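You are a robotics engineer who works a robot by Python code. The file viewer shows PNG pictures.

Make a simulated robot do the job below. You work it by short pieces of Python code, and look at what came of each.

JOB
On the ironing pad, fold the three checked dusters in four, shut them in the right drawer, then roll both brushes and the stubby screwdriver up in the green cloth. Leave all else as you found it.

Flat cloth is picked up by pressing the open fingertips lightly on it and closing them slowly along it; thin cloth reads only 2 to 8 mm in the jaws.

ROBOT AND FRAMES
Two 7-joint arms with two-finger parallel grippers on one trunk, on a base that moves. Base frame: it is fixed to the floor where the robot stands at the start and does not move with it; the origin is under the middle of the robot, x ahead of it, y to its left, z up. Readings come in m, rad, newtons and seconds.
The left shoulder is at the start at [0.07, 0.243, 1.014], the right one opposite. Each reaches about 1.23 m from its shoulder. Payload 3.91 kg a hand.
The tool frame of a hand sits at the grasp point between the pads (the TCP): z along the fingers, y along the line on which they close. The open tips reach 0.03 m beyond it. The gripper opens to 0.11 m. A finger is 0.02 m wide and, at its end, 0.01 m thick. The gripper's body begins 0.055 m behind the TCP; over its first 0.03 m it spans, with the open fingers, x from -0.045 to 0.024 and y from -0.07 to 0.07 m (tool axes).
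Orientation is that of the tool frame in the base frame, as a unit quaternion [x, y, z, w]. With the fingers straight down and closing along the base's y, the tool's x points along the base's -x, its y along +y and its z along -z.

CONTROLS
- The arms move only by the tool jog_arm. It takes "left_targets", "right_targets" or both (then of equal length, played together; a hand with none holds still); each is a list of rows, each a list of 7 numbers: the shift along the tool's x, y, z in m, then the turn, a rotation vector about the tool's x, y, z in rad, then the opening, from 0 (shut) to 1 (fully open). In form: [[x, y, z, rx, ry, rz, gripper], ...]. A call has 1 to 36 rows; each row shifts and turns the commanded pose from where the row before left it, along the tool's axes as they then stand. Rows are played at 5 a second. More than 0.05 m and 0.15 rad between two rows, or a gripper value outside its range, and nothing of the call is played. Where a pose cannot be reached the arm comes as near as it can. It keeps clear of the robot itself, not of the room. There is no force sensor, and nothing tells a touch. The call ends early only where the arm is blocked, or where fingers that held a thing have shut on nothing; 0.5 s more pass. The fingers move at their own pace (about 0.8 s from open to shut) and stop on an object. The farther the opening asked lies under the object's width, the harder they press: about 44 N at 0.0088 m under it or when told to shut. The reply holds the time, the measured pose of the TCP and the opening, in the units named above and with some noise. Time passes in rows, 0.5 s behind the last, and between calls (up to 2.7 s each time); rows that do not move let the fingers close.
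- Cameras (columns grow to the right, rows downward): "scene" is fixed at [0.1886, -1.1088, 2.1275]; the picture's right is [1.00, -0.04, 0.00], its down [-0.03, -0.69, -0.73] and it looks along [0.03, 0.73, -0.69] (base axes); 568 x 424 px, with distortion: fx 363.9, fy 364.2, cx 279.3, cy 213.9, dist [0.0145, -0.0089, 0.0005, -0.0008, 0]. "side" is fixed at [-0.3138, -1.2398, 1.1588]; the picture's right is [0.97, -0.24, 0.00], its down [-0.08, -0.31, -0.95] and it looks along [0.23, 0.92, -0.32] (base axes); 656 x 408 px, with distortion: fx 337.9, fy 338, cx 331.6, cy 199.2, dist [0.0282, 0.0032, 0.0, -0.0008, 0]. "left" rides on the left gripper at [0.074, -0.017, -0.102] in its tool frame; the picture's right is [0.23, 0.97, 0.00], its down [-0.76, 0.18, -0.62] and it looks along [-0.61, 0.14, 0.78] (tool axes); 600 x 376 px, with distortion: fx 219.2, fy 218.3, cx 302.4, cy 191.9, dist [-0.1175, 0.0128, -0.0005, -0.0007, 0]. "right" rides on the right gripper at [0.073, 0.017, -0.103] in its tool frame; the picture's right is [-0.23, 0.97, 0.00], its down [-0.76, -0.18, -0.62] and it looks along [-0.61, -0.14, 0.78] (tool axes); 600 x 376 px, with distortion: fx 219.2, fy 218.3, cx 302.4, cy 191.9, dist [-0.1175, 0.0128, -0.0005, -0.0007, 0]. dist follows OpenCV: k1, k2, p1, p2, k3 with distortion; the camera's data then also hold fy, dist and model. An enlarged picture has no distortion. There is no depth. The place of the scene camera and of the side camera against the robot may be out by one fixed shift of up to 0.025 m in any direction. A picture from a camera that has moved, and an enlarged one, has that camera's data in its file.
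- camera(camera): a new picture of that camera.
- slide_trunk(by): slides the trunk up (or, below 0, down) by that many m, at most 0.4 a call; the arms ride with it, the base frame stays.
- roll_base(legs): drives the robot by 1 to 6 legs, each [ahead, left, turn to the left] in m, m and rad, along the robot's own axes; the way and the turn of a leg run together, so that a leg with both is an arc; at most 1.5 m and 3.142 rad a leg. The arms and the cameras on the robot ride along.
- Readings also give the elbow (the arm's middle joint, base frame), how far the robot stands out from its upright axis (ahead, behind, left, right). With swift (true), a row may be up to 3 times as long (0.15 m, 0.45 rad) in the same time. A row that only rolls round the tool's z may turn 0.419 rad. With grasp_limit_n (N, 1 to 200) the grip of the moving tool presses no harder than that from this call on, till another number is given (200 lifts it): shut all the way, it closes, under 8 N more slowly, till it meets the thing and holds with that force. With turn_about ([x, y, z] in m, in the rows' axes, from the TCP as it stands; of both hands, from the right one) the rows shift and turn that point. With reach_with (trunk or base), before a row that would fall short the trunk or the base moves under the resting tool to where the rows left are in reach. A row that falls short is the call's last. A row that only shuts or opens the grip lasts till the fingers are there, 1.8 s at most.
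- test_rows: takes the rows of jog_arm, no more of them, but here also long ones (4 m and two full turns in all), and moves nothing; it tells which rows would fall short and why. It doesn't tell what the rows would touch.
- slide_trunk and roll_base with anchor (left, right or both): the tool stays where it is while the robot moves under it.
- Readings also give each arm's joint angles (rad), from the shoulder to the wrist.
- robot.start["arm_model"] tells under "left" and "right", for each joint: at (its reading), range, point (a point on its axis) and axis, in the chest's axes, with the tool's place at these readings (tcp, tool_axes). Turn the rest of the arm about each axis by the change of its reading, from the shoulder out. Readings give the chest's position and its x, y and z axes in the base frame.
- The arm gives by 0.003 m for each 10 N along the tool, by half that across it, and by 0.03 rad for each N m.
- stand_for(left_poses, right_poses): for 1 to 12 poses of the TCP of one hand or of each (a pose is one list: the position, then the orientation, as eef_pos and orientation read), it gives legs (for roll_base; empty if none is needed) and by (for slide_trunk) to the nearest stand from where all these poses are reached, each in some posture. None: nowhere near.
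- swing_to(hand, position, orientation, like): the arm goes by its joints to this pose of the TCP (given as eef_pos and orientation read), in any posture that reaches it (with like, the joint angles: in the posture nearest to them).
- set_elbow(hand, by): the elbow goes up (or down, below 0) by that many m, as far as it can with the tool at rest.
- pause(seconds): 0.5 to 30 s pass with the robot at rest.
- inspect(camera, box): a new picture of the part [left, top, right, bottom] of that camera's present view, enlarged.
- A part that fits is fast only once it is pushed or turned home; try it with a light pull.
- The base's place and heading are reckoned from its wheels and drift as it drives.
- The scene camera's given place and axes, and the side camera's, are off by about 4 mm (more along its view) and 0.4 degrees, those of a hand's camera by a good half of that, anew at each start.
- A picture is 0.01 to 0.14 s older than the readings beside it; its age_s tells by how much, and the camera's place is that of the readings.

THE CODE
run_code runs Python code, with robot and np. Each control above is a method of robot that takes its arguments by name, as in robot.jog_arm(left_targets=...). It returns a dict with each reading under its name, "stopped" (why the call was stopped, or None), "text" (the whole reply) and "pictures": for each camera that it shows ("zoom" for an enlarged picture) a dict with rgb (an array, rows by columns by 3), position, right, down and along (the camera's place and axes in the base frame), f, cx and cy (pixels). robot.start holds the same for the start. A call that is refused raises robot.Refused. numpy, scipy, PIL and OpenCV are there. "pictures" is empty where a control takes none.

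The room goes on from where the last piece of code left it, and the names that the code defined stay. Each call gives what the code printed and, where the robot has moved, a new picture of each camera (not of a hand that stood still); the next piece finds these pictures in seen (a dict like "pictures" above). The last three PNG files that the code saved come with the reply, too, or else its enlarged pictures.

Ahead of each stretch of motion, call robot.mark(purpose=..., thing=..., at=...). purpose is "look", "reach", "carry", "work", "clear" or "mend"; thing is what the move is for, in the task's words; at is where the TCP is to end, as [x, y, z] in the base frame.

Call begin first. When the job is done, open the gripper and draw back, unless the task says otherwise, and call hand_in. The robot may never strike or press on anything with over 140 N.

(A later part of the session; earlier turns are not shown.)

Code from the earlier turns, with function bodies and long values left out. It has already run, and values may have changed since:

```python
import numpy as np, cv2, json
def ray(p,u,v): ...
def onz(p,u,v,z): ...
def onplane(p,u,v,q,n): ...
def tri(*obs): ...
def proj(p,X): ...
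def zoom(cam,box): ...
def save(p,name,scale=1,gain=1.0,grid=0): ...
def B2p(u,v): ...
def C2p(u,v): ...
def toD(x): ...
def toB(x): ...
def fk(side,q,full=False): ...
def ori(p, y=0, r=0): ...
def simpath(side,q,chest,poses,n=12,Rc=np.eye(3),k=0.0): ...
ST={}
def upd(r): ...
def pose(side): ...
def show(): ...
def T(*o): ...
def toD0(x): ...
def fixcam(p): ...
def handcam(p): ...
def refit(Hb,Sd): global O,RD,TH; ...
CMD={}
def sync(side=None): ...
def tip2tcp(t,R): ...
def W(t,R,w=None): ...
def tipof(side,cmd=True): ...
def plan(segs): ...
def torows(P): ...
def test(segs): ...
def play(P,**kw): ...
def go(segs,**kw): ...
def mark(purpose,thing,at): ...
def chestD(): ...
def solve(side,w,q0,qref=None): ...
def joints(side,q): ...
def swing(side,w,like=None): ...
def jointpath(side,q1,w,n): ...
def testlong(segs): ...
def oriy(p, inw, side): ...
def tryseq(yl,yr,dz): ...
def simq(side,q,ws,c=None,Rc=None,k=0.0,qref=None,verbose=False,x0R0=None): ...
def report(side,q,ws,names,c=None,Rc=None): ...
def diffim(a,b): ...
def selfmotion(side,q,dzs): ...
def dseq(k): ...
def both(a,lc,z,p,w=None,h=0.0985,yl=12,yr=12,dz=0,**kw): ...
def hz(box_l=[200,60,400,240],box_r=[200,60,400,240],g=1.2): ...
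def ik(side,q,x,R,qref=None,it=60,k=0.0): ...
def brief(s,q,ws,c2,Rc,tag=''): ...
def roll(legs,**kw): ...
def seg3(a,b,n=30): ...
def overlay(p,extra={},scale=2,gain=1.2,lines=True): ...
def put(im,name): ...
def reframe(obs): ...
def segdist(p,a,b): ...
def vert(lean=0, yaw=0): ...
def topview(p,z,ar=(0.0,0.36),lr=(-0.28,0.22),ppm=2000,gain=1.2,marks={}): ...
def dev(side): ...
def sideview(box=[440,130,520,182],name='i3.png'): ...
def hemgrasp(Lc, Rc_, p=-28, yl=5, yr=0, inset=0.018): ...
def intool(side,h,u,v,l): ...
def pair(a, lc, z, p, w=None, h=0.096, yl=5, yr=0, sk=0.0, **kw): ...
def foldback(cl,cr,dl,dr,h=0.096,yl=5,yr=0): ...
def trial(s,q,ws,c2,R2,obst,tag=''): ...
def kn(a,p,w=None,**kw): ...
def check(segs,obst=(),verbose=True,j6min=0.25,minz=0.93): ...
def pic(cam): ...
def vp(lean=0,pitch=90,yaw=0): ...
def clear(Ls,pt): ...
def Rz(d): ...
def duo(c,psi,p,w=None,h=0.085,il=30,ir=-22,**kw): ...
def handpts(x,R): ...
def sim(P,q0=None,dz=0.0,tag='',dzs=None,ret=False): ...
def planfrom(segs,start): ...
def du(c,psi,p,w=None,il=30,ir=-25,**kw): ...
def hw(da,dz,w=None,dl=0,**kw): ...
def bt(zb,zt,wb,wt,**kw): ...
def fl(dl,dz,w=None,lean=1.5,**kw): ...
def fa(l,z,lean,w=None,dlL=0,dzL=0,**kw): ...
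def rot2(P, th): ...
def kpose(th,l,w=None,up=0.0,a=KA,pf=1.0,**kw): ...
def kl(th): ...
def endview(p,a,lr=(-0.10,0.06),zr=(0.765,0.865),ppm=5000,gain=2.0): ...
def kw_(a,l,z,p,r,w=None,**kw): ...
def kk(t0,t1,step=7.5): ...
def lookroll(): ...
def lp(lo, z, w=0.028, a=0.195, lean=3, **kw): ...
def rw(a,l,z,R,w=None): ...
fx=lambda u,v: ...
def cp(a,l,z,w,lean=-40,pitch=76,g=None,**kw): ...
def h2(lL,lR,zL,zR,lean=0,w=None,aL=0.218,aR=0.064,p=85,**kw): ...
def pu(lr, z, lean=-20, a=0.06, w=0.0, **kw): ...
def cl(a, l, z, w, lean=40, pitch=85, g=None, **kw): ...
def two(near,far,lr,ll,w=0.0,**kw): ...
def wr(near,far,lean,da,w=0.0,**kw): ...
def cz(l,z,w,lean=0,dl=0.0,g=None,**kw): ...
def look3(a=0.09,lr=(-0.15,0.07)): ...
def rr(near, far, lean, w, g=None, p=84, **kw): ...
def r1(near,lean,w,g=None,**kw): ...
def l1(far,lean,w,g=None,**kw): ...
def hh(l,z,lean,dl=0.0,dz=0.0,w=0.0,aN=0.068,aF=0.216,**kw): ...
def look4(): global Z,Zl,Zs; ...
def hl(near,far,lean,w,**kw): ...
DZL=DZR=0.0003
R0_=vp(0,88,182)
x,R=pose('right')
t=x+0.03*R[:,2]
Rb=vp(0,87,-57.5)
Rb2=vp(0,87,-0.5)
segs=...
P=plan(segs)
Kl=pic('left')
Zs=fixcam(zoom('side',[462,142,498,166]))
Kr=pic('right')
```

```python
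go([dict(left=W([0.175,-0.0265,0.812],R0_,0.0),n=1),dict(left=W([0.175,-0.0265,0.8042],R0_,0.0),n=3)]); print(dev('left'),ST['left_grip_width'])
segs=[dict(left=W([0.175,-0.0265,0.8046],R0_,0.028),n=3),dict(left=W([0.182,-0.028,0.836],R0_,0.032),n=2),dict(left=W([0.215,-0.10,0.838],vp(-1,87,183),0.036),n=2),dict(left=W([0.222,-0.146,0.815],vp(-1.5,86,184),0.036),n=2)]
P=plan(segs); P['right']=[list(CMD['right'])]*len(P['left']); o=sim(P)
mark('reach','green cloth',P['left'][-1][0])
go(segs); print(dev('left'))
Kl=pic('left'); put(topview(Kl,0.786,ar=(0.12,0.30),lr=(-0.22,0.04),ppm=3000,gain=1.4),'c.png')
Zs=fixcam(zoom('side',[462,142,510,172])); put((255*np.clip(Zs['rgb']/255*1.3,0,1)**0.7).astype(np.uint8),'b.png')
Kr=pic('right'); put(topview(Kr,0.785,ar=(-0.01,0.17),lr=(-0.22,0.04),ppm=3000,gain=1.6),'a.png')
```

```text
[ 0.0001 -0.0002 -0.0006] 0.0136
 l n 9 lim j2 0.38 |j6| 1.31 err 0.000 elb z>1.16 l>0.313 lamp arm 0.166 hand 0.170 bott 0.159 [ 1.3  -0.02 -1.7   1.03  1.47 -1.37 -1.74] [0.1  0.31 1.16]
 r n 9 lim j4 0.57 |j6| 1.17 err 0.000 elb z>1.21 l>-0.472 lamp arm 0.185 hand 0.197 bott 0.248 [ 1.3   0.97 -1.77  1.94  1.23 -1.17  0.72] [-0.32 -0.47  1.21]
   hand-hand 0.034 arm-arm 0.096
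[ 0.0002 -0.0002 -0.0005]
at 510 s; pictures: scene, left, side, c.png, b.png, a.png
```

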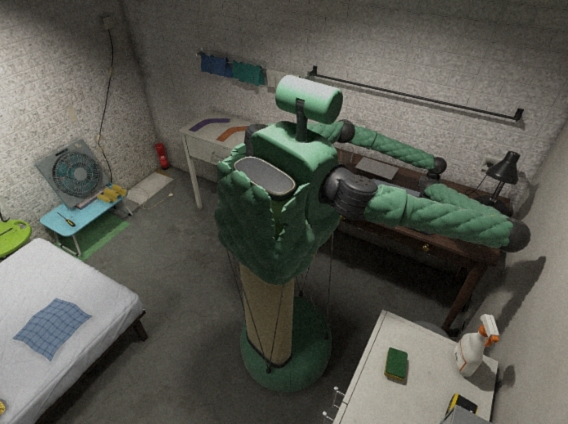

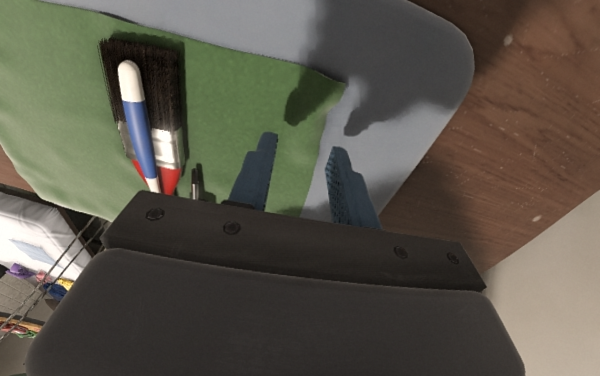

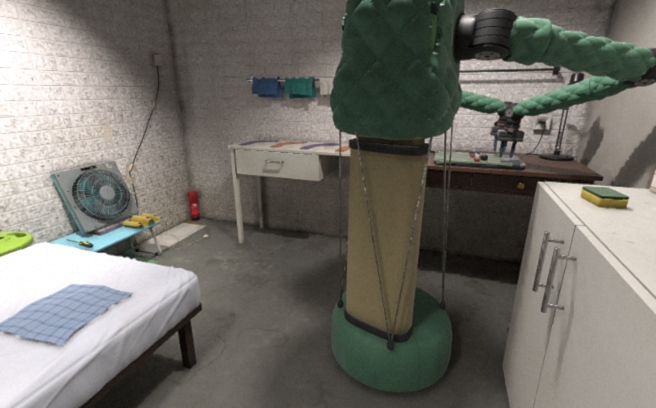

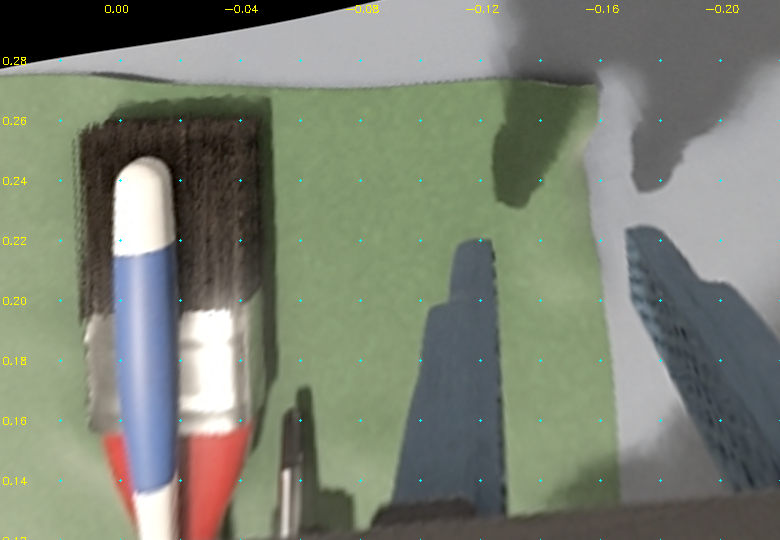

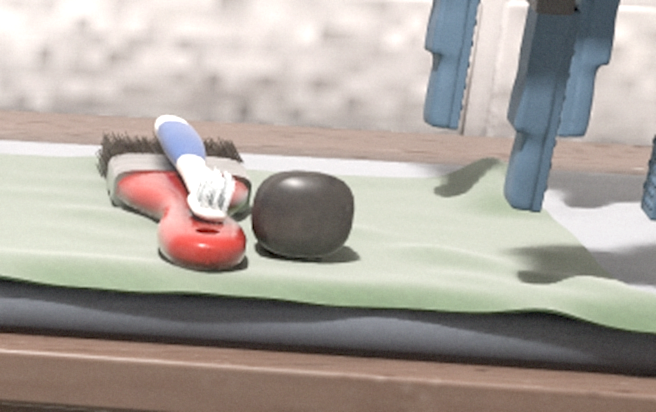

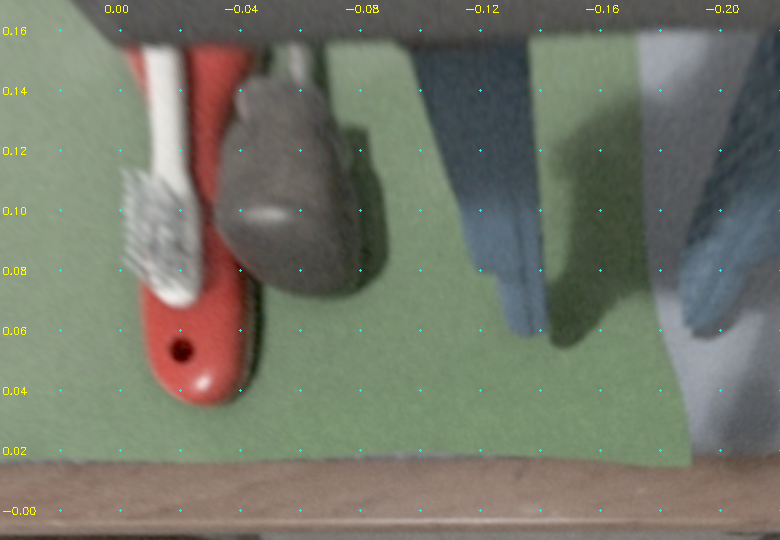

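```python
def fy(near,far,lean,w=None,yaw=5,p=86,**kw):
    return dict(right=W(np.array(near)+[0,0,DZR],vp(lean,p,yaw),w),left=W(np.array(far)+[0,0,DZL],vp(-lean,p,180+yaw),w),**kw)
segs=[fy((0.062,-0.164,0.793),(0.218,-0.146,0.793),1.5,0.036,n=2),fy((0.062,-0.164,0.7828),(0.218,-0.146,0.7830),1.5,0.036,n=2),
      fy((0.0606,-0.148,0.7828),(0.2166,-0.130,0.7830),1.5,0.0,n=9),fy((0.0606,-0.148,0.7828),(0.2166,-0.130,0.7830),1.5,0.0,n=1)]
P=plan(segs); o=sim(P)
mark('reach','green cloth',P['right'][-1][0])
go(segs,grasp_limit_n=40); show(); print(dev('right'),dev('left'))
Zs=fixcam(zoom('side',[462,142,510,172])); put((255*np.clip(Zs['rgb']/255*1.3,0,1)**0.7).astype(np.uint8),'b.png')
```

```text
l n 14 lim j2 0.37 |j6| 1.33 err 0.000 elb z>1.14 l>0.307 lamp arm 0.169 hand 0.173 bott 0.213 [ 1.27  0.01 -1.72  1.06  1.45 -1.33 -1.71] [0.1  0.33 1.14]
 r n 14 lim j4 0.59 |j6| 1.13 err 0.000 elb z>1.19 l>-0.471 lamp arm 0.182 hand 0.196 bott 0.250 [ 1.26  0.93 -1.78  1.9   1.2  -1.14  0.72] [-0.3  -0.46  1.19]
   hand-hand 0.033 arm-arm 0.088
left off [-0.0006 -0.0015  0.0024] [-0.0034 -0.0089 -0.0014]
right off [ 0.0012 -0.0016  0.0035] [-0.0059  0.0015  0.0029]
l tcp [ 0.2181 -0.1321  0.8156] z [-0.06  0.02 -1.  ] x [ 0.99  0.09 -0.06] w 0.0027 elb [0.1  0.34 1.15] q [ 1.29  0.02 -1.72  1.09  1.44 -1.33 -1.69]
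r tcp [ 0.0598 -0.1505  0.8165] z [ 0.07  0.03 -1.  ] x [-0.99 -0.09 -0.07] w 0.0027 elb [-0.31 -0.46  1.2 ] q [ 1.28  0.94 -1.78  1.92  1.19 -1.15  0.73]
t 513.3 chest [-0.5173  0.2708  1.3073] head -14.948805169784052
[ 0.0012 -0.0016  0.0035] [-0.0006 -0.0015  0.0024]
at 513 s; pictures: scene, right, left, side, b.png
```

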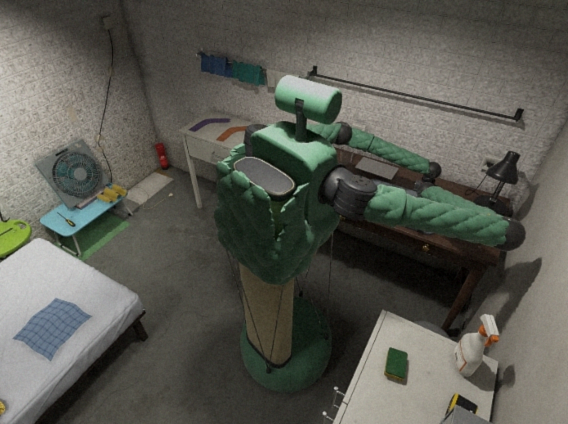

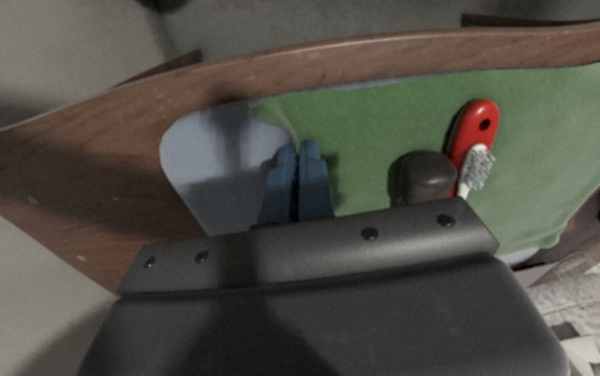

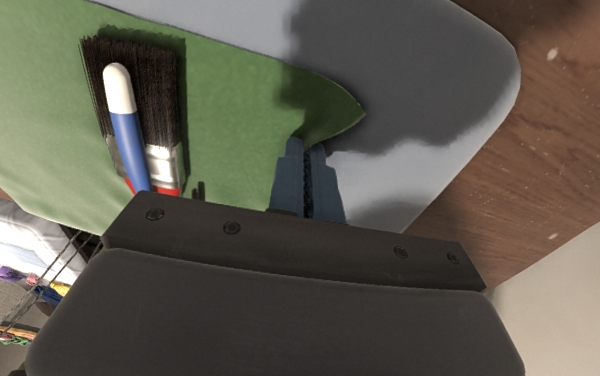

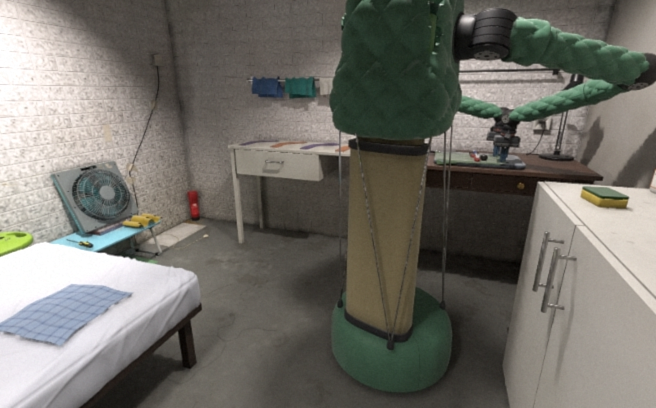

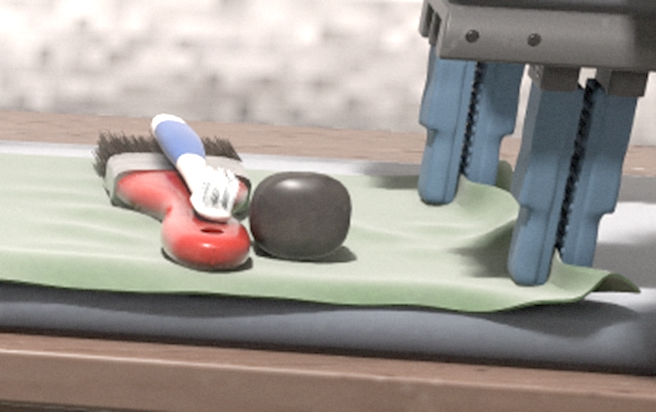

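```python
fold=[fy((0.060,-0.140,0.808),(0.216,-0.122,0.808),-2,0.0,n=2),fy((0.058,-0.115,0.838),(0.214,-0.098,0.842),-10,0.0,n=2),fy((0.056,-0.080,0.850),(0.212,-0.060,0.857),-18,0.0,n=2),
      fy((0.055,-0.052,0.842),(0.210,-0.030,0.848),-25,0.0,n=2),fy((0.055,-0.039,0.830),(0.209,-0.014,0.833),-30,0.0,n=2)]
P=plan(fold); o=sim(P)
mark('work','green cloth',P['right'][-1][0])
go(fold); print(dev('right'),dev('left'))
Zs=fixcam(zoom('side',[455,140,497,168])); put((255*np.clip(Zs['rgb']/255*1.3,0,1)**0.7).astype(np.uint8),'b.png')
put(zoom('left',[200,40,440,230])['rgb'],'c.png')
Z=handcam(zoom('right',[170,60,390,230])); put((255*np.clip(Z['rgb']/255*1.5,0,1)**0.8).astype(np.uint8)[::-1,::-1],'a.png')
```

```text
l n 10 lim j2 0.44 |j6| 0.89 err 0.000 elb z>1.12 l>0.340 lamp arm 0.196 hand 0.200 bott 0.124 [ 1.18  0.47 -1.58  1.59  1.35 -0.89 -1.71] [0.1  0.58 1.12]
 r n 10 lim j6 0.31 |j6| 1.18 err 0.000 elb z>1.19 l>-0.461 lamp arm 0.197 hand 0.218 bott 0.263 [ 1.36  0.6  -1.91  2.01  0.92 -1.7   1.16] [-0.15 -0.36  1.19]
   hand-hand 0.032 arm-arm 0.087
[-0.0001  0.0005 -0.0004] [ 0.0003 -0.0003 -0.0005]
at 516 s; pictures: scene, right, left, side, b.png, c.png, a.png
```

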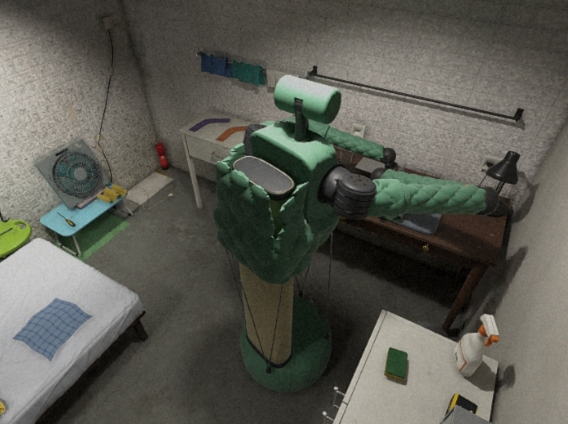

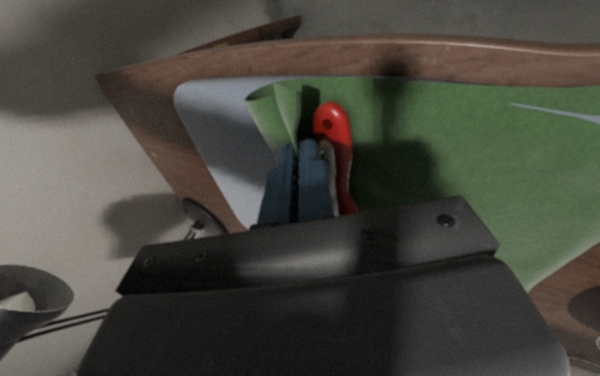

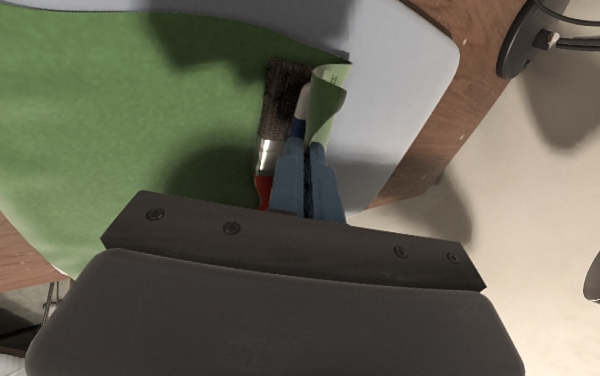

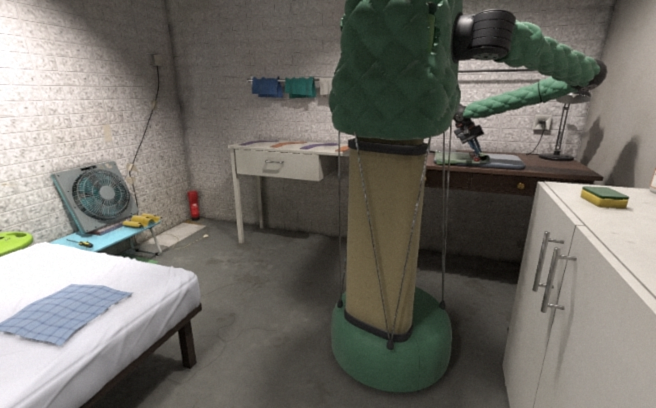

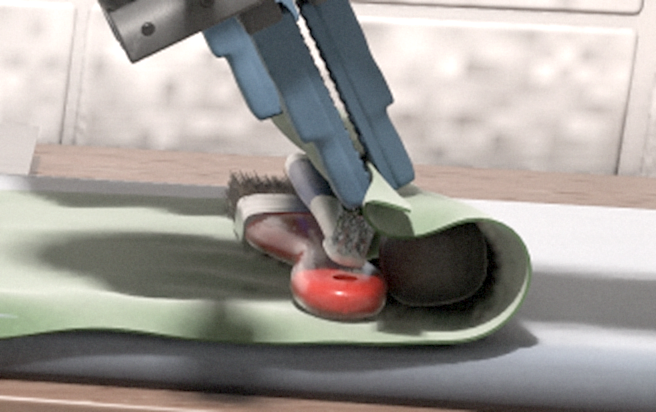

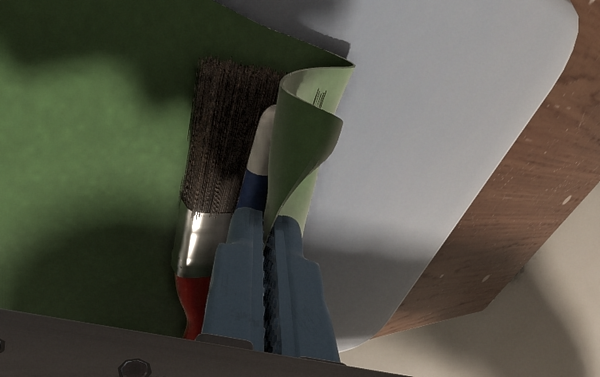

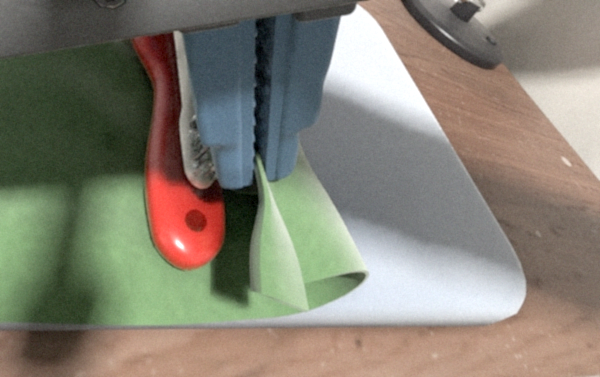

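```python
s1=[fy((0.056,-0.025,0.831),(0.209,0.000,0.832),-34,0.0,n=3)]
s2=[fy((0.056,-0.022,0.833),(0.209,0.003,0.834),-30,0.018,n=3),fy((0.055,0.012,0.832),(0.208,0.036,0.830),-18,0.022,n=3),fy((0.056,0.06,0.835),(0.21,0.08,0.835),-15,0.026,n=2)]
o=sim(plan(s1+s2))
go(s1+s2); print(dev('right'),dev('left'))
Zs=fixcam(zoom('side',[452,140,497,170])); put((255*np.clip(Zs['rgb']/255*1.3,0,1)**0.7).astype(np.uint8),'b.png')
Kr=pic('right'); Kl=pic('left')
A=topview(Kr,0.80,ar=(-0.02,0.16),lr=(-0.12,0.22),ppm=2600,gain=1.6); B=topview(Kl,0.80,ar=(0.13,0.31),lr=(-0.12,0.22),ppm=2600,gain=1.3)
put(np.vstack([B,A]),'a.png')
```

```text
l n 11 lim j4 0.85 |j6| 0.83 err 0.000 elb z>1.11 l>0.583 lamp arm 0.414 hand 0.361 bott 0.113 [ 1.26  0.54 -1.64  1.66  1.38 -1.11 -1.67] [0.11 0.61 1.16]
 r n 11 lim j6 0.24 |j6| 1.57 err 0.000 elb z>1.17 l>-0.362 lamp arm 0.214 hand 0.359 bott 0.380 [ 1.3   0.55 -1.79  2.02  1.03 -1.57  1.19] [-0.14 -0.34  1.17]
   hand-hand 0.030 arm-arm 0.085
[ 0.0004  0.0011 -0.0009] [ 0.0002 -0.0003 -0.0001]
at 519 s; pictures: scene, right, left, side, b.png, a.png
```

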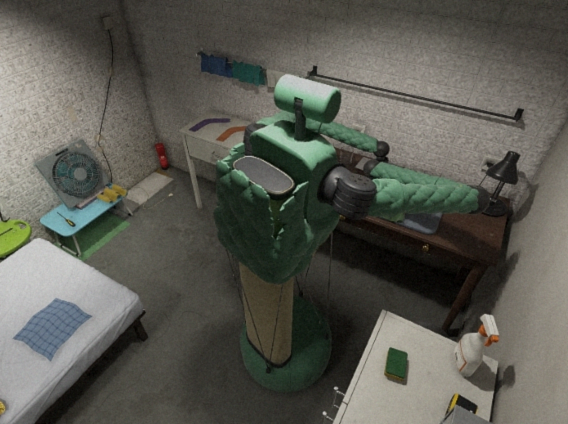

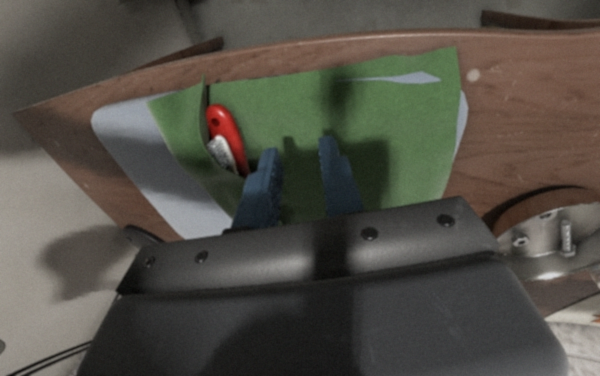

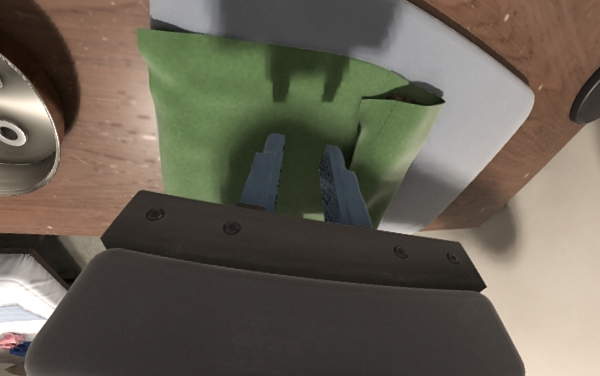

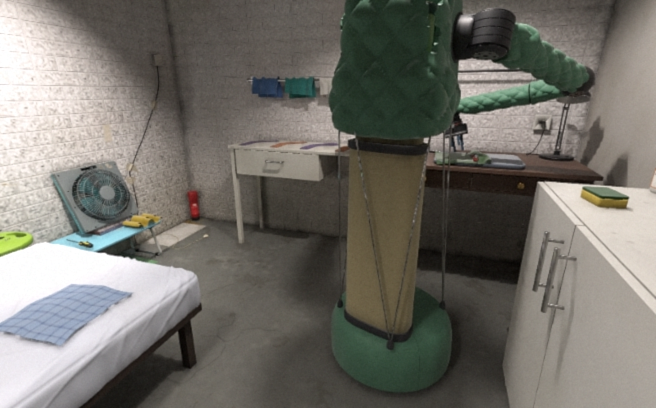

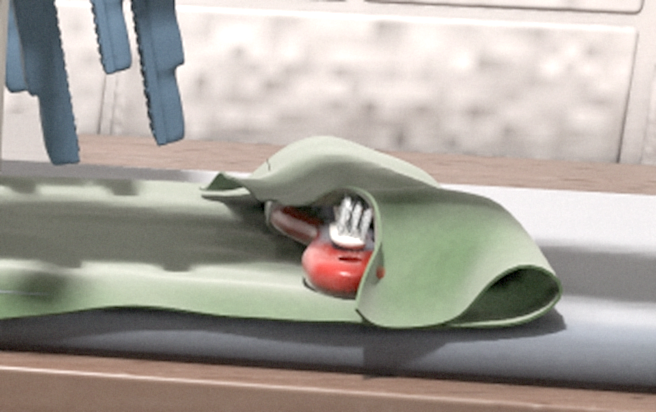

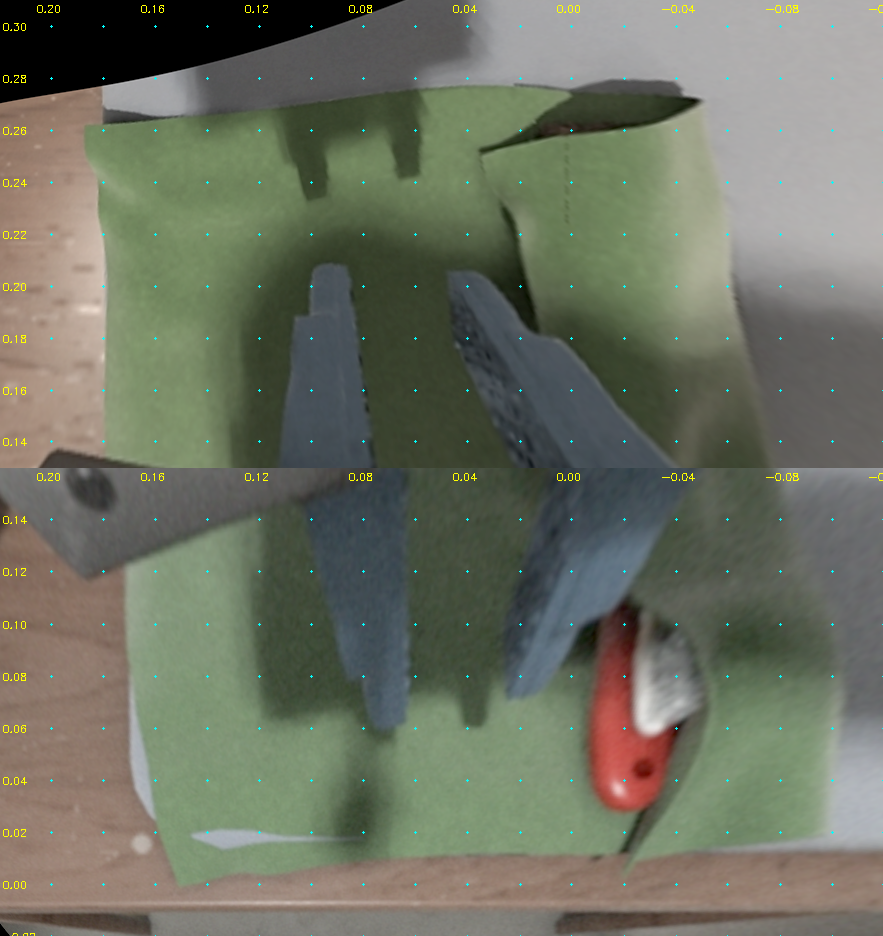

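```python
segs=[fy((0.057,0.150,0.805),(0.207,0.155,0.805),-3,0.030,yaw=3),fy((0.057,0.155,0.792),(0.207,0.159,0.792),-1.5,0.030,yaw=3,n=1)]
P=plan(segs); o=sim(P)
mark('reach','green cloth',P['right'][-1][0])
go(segs); print(dev('right'),dev('left'))
put(zoom('left',[220,80,400,200])['rgb'],'c.png')
Z=handcam(zoom('right',[210,80,390,200])); put((255*np.clip(Z['rgb']/255*1.5,0,1)**0.8).astype(np.uint8)[::-1,::-1],'a.png')
Zs=fixcam(zoom('side',[428,146,464,170])); put((255*np.clip(Zs['rgb']/255*1.3,0,1)**0.7).astype(np.uint8),'b.png')
```

```text
l n 4 lim j6 0.75 |j6| 1.16 err 0.000 elb z>1.16 l>0.621 lamp arm 0.457 hand 0.431 bott 0.117 [ 1.28  0.57 -1.74  1.66  1.37 -1.26 -1.7 ] [0.11 0.63 1.17]
 r n 4 lim j6 0.46 |j6| 1.39 err 0.000 elb z>1.12 l>-0.326 lamp arm 0.206 hand 0.434 bott 0.344 [ 1.19  0.47 -1.74  1.95  1.04 -1.39  1.24] [-0.13 -0.3   1.12]
   hand-hand 0.026 arm-arm 0.081
[ 0.0011 -0.0002 -0.0016] [ 0.0002  0.0001 -0.0002]
at 521 s; pictures: scene, right, left, side, c.png, a.png, b.png
```

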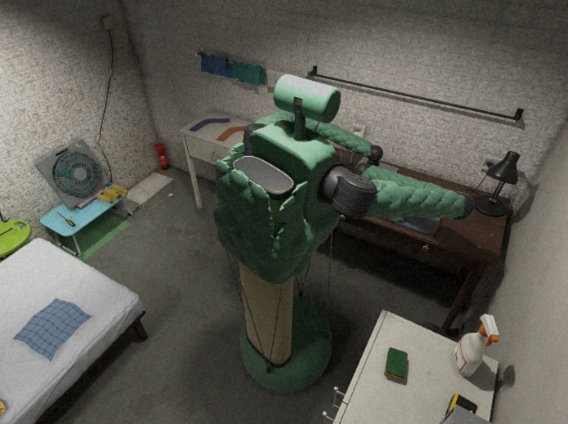

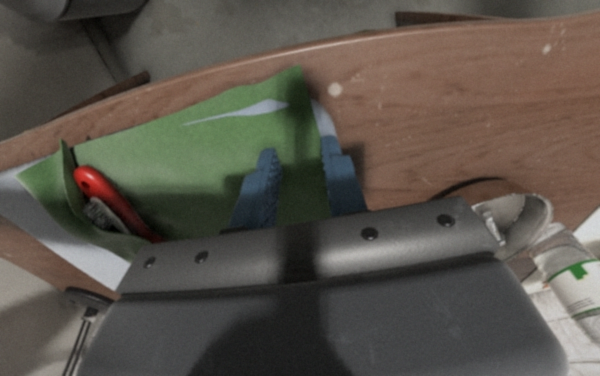

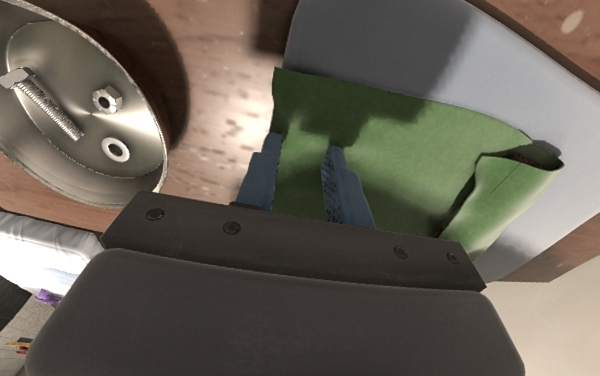

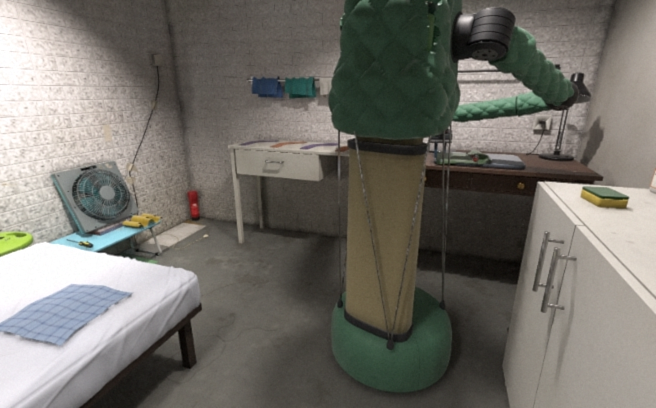

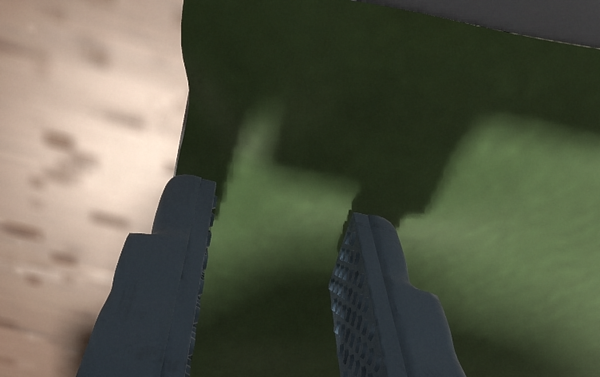

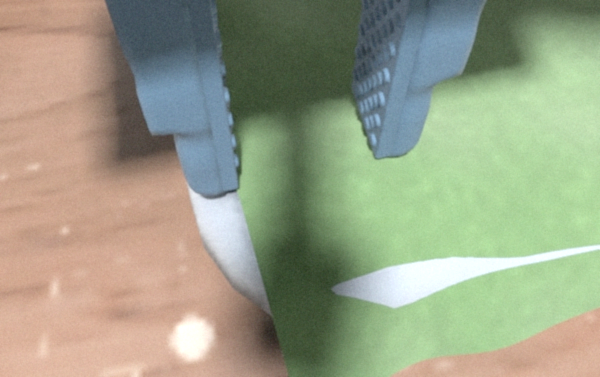

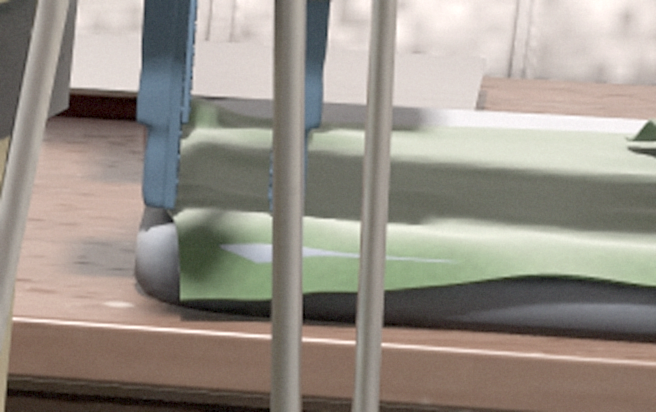

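```python
def f2(near,far,lean,wn,wf,yaw=3,p=86,**kw):
    return dict(right=W(np.array(near),vp(lean,p,yaw),wn),left=W(np.array(far),vp(-lean,p,180+yaw),wf),**kw)
segs=[f2((0.058,0.1575,0.788),(0.207,0.159,0.787),-1.5,0.036,0.030,n=1),f2((0.058,0.1575,0.7843),(0.207,0.159,0.7830),-1.5,0.036,0.030,n=2),
      f2((0.0588,0.1415,0.7843),(0.2077,0.146,0.7830),-1.5,0.0,0.0,n=9),f2((0.0588,0.1415,0.7843),(0.2077,0.146,0.7830),-1.5,0.0,0.0,n=1)]
go(segs,grasp_limit_n=40); show(); print(dev('right'),dev('left'))
put(zoom('left',[220,80,400,200])['rgb'],'c.png')
Z=handcam(zoom('right',[210,80,390,200])); put((255*np.clip(Z['rgb']/255*1.5,0,1)**0.8).astype(np.uint8)[::-1,::-1],'a.png')
```

```text
left off [0.0007 0.0011 0.0032] [ 0.0047 -0.0022  0.0029]
right off [0.0013 0.0021 0.0022] [-0.0006  0.0021 -0.0006]
l tcp [0.2105 0.148  0.8161] z [-0.07 -0.03 -1.  ] x [ 1.    0.05 -0.07] w 0.0 elb [0.11 0.62 1.16] q [ 1.28  0.55 -1.74  1.65  1.35 -1.26 -1.68]
r tcp [0.058  0.1443 0.8164] z [ 0.07 -0.02 -1.  ] x [-1.   -0.05 -0.07] w 0.0026 elb [-0.14 -0.31  1.12] q [ 1.18  0.49 -1.73  1.96  1.03 -1.39  1.23]
t 524.0 chest [-0.5162  0.2773  1.308 ] head -14.948805169784052
[0.0013 0.0021 0.0022] [0.0007 0.0011 0.0032]
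at 524 s; pictures: scene, right, left, side, c.png, a.png
```

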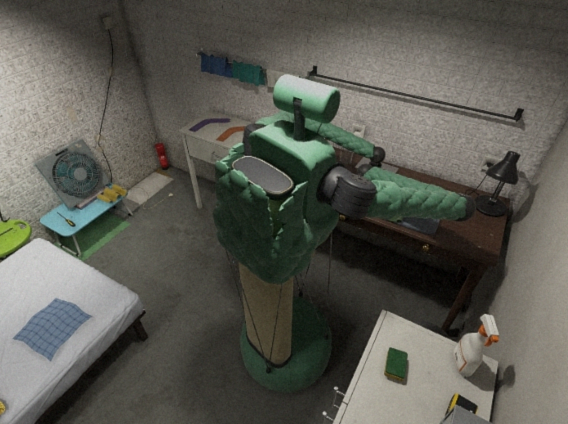

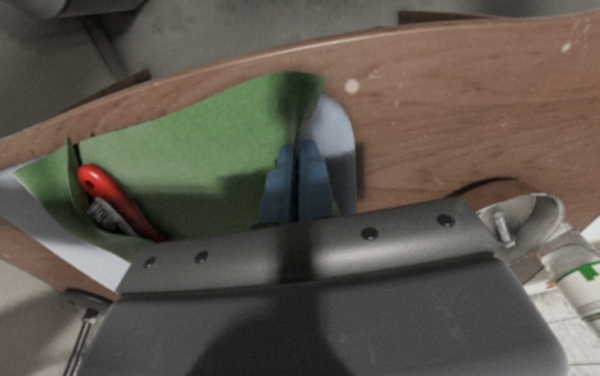

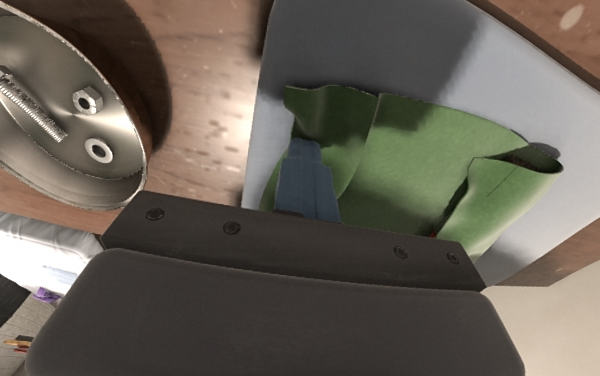

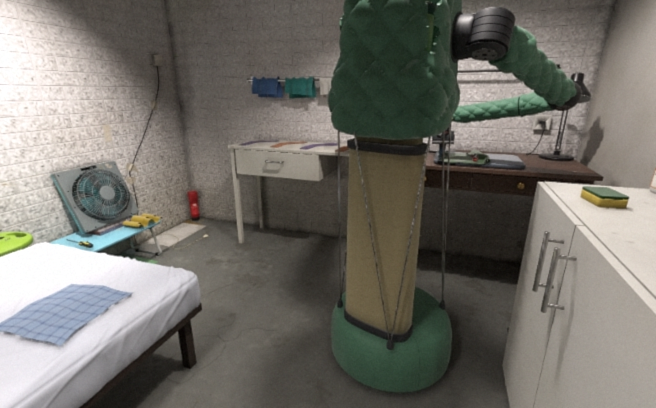

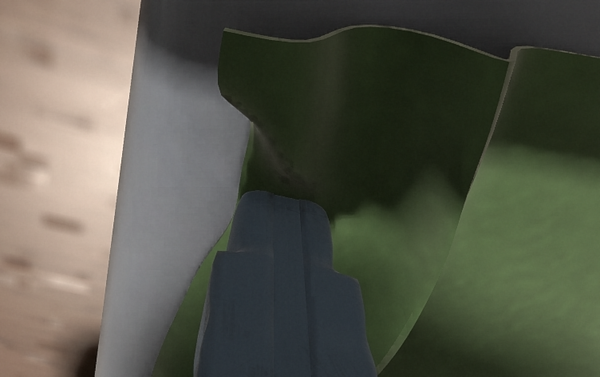

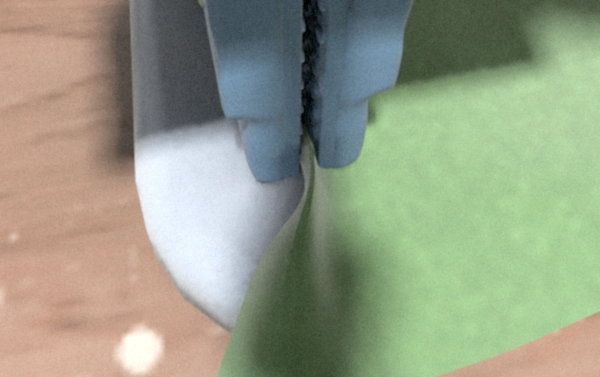

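```python
def L1(far,lean,w,yaw=3,p=86,**kw): return dict(left=W(np.array(far),vp(-lean,p,180+yaw),w),**kw)
segs=[L1((0.2077,0.147,0.795),-1.5,0.0,n=1),L1((0.206,0.152,0.797),-1.5,0.036,n=3)]
mark('mend','green cloth',plan(segs)['left'][-1][0])
go(segs); print(dev('left'))
Kl=pic('left'); x,R=pose('left'); t=x+0.03*R[:,2]
put(topview(Kl,0.785,ar=(0.13,0.29),lr=(0.06,0.22),ppm=4000,gain=1.6,marks={'l':t+0.018*R[:,1],'r':t-0.018*R[:,1]}),'a.png')
put(np.clip(zoom('left',[220,60,400,200])['rgb']*1.4,0,255).astype(np.uint8),'c.png')
```

```text
[0.0002 0.0006 0.0003]
at 525 s; pictures: scene, left, side, a.png, c.png
```

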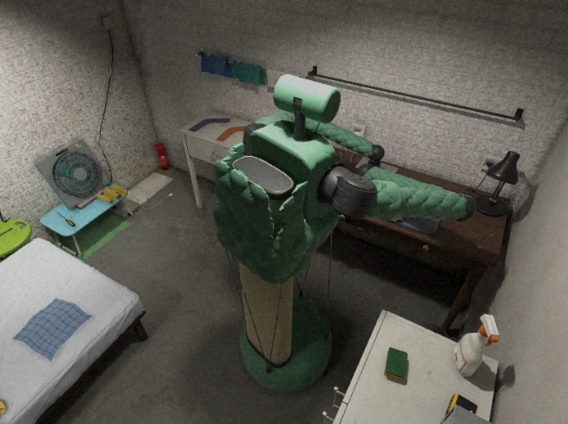

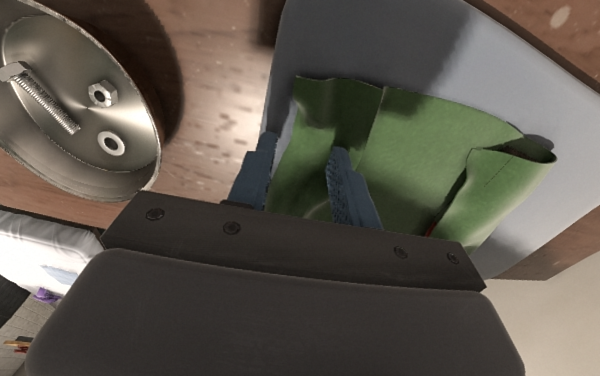

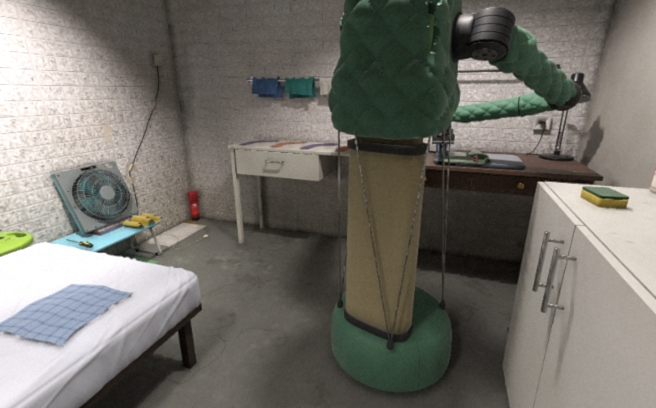

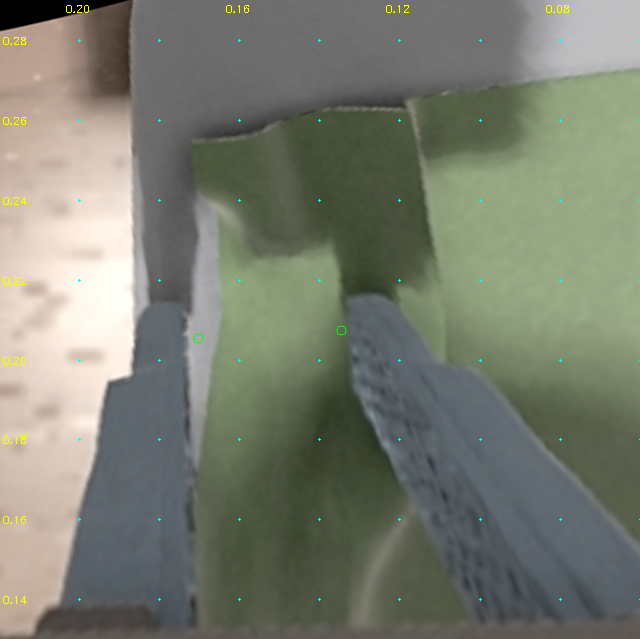

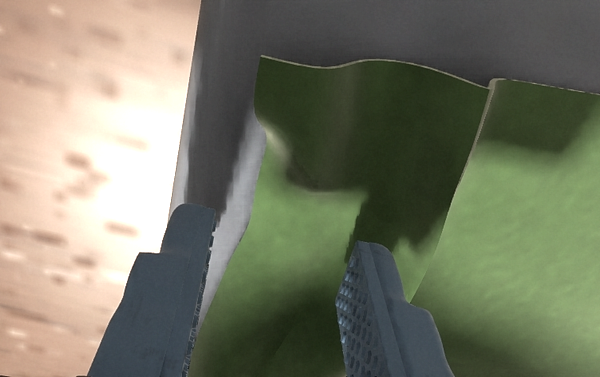

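```python
print(CMD)
show()
```

```text
{'left': [array([0.208 , 0.1529, 0.8269]), array([[ 0.9963,  0.0523, -0.0683],
       [ 0.0504, -0.9983, -0.0297],
       [-0.0697,  0.0262, -0.9972]]), 0.32727272727272727], 'right': [array([0.0567, 0.1422, 0.8142]), array([[-0.9961, -0.0523,  0.071 ],
       [-0.054 ,  0.9983, -0.0224],
       [-0.0697, -0.0262, -0.9972]]), 0.0]}
l tcp [0.2082 0.1535 0.8272] z [-0.07 -0.03 -1.  ] x [ 1.    0.05 -0.07] w 0.0363 elb [0.11 0.63 1.17] q [ 1.29  0.57 -1.73  1.68  1.35 -1.27 -1.68]
r tcp [0.0581 0.1439 0.8164] z [ 0.07 -0.02 -1.  ] x [-1.   -0.05 -0.07] w 0.0026 elb [-0.14 -0.31  1.12] q [ 1.18  0.49 -1.74  1.96  1.03 -1.4   1.24]
t 525.1 chest [-0.5152  0.2768  1.308 ] head -14.948805169784052
at 525 s; pictures: none, as the robot has not moved
```

```python
look4()
```

```text
at 525 s; pictures: b.png, c.png, a.png
```

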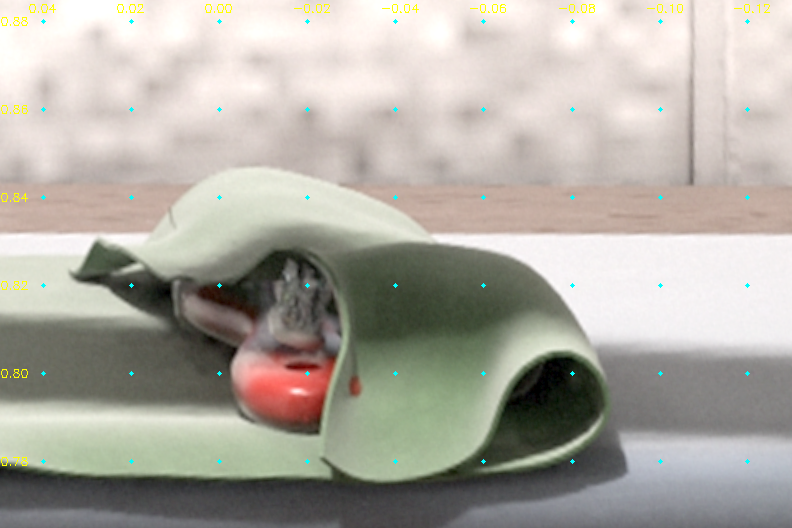

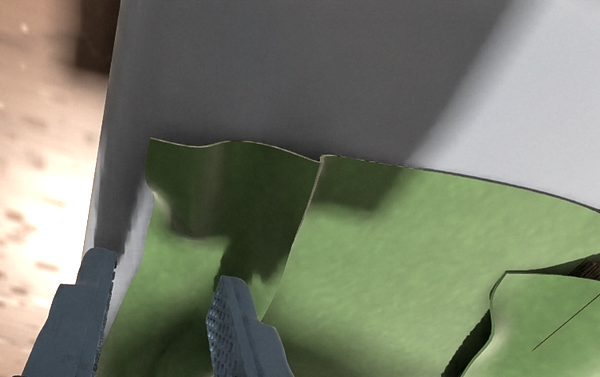

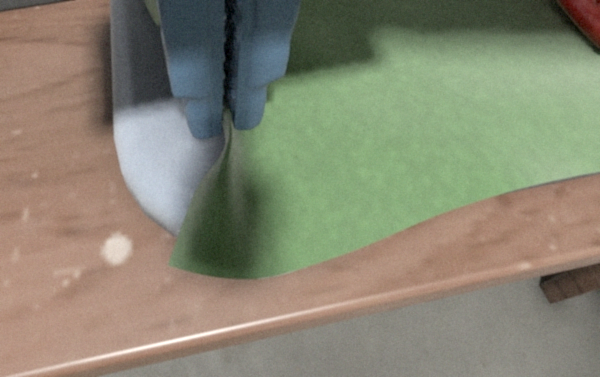

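```python
Zc=fixcam(zoom('scene',[340,130,470,230]))
put(Zc['rgb'],'a.png')
Zs=fixcam(zoom('side',[400,110,540,200])); put(Zs['rgb'],'b.png')
pl=pic('left'); put(topview(pl,0.79,ar=(0.0,0.34),lr=(-0.16,0.22),ppm=2200,gain=1.4),'c.png')
```

```text
at 525 s; pictures: a.png, b.png, c.png
```

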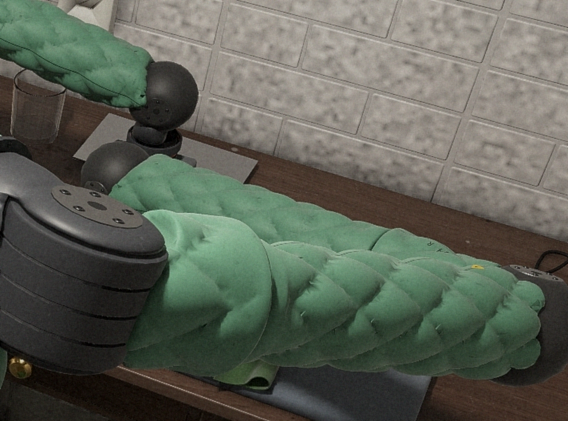

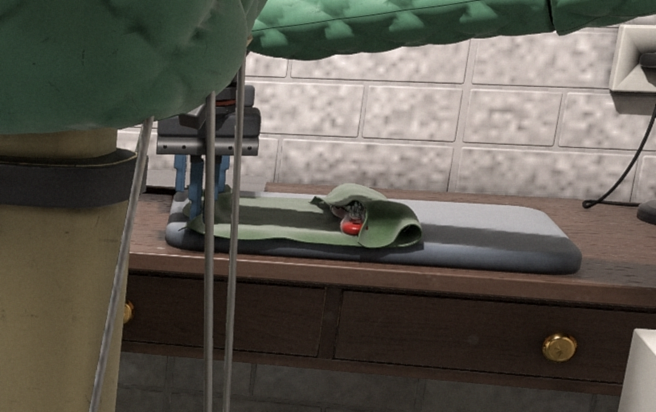

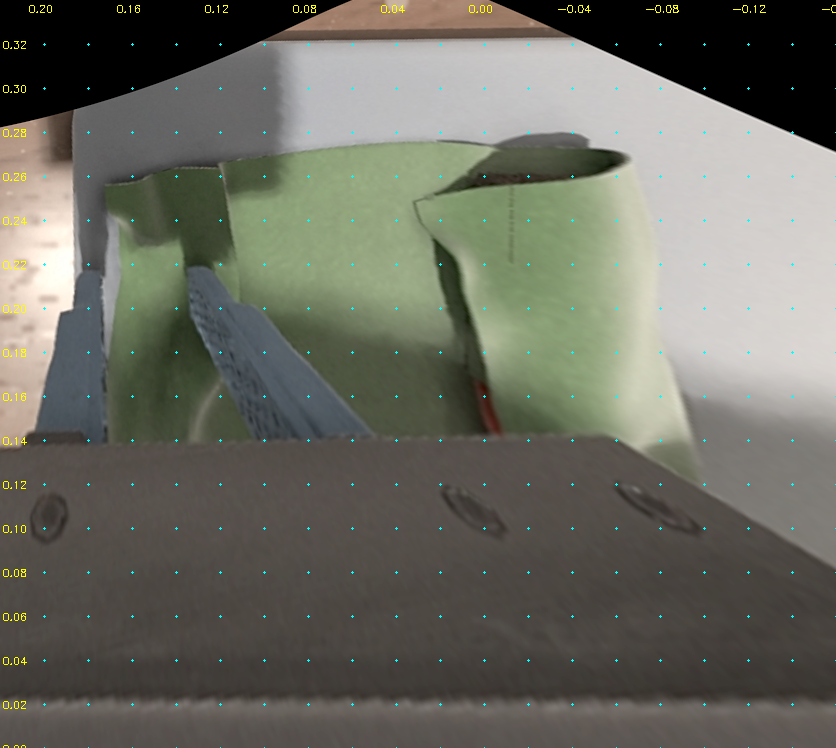

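```python
mark('reach','green cloth',[0.208,0.138,0.813])
go([L1((0.206,0.1528,0.7830),-1.5,0.036,n=2)],grasp_limit_n=40)
dev()
go([L1((0.206,0.1365,0.7833),-1.5,0.0,n=9),L1((0.206,0.1365,0.7838),-1.5,0.0,n=1)],grasp_limit_n=40)
dev(); show()
put(zoom('left',[250,25,450,200])['rgb'],'c.png')
```

```text
Traceback (most recent call last):
  File "code270", line 4, in <module>
    dev()
    ~~~^^
TypeError: dev() missing 1 required positional argument: 'side'
at 526 s; pictures: scene, left, side
```

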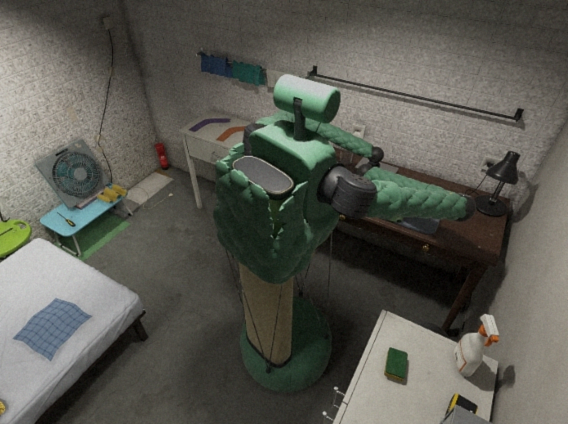

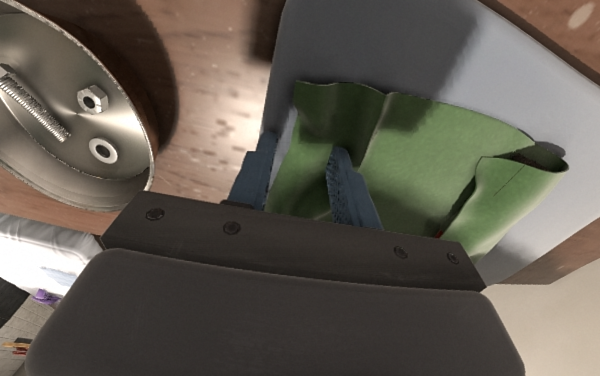

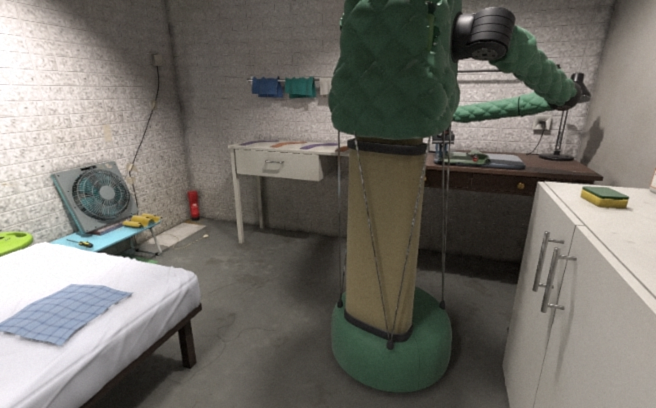

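```python
print(dev('left'))
put(zoom('left',[220,60,420,220])['rgb'],'b.png')
```

```text
[-0.0003  0.0005  0.0023]
at 526 s; pictures: b.png
```

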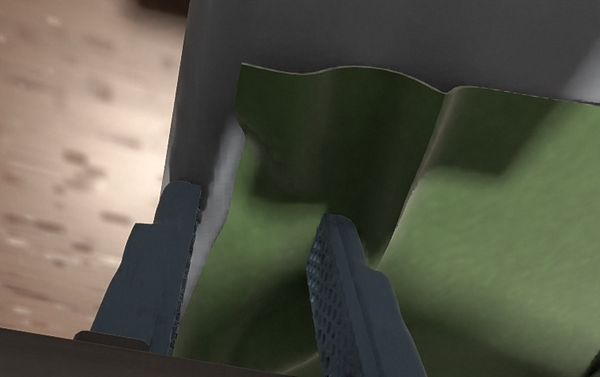

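```python
go([L1((0.206,0.1365,0.7833),-1.5,0.0,n=9),L1((0.206,0.1365,0.7838),-1.5,0.0,n=1)],grasp_limit_n=40)
print(dev('left')); show()
put(zoom('left',[220,60,420,220])['rgb'],'b.png')
```

```text
[0.0007 0.0013 0.002 ]
l tcp [0.2087 0.1387 0.8157] z [-0.07 -0.03 -1.  ] x [ 1.    0.05 -0.07] w 0.0025 elb [0.11 0.61 1.16] q [ 1.28  0.53 -1.74  1.64  1.35 -1.26 -1.67]
r tcp [0.058  0.1436 0.8164] z [ 0.07 -0.03 -1.  ] x [-1.   -0.05 -0.07] w 0.0026 elb [-0.14 -0.31  1.12] q [ 1.18  0.49 -1.74  1.96  1.03 -1.4   1.23]
t 528.0 chest [-0.5158  0.2769  1.308 ] head -14.948805169784052
at 528 s; pictures: scene, left, side, b.png
```

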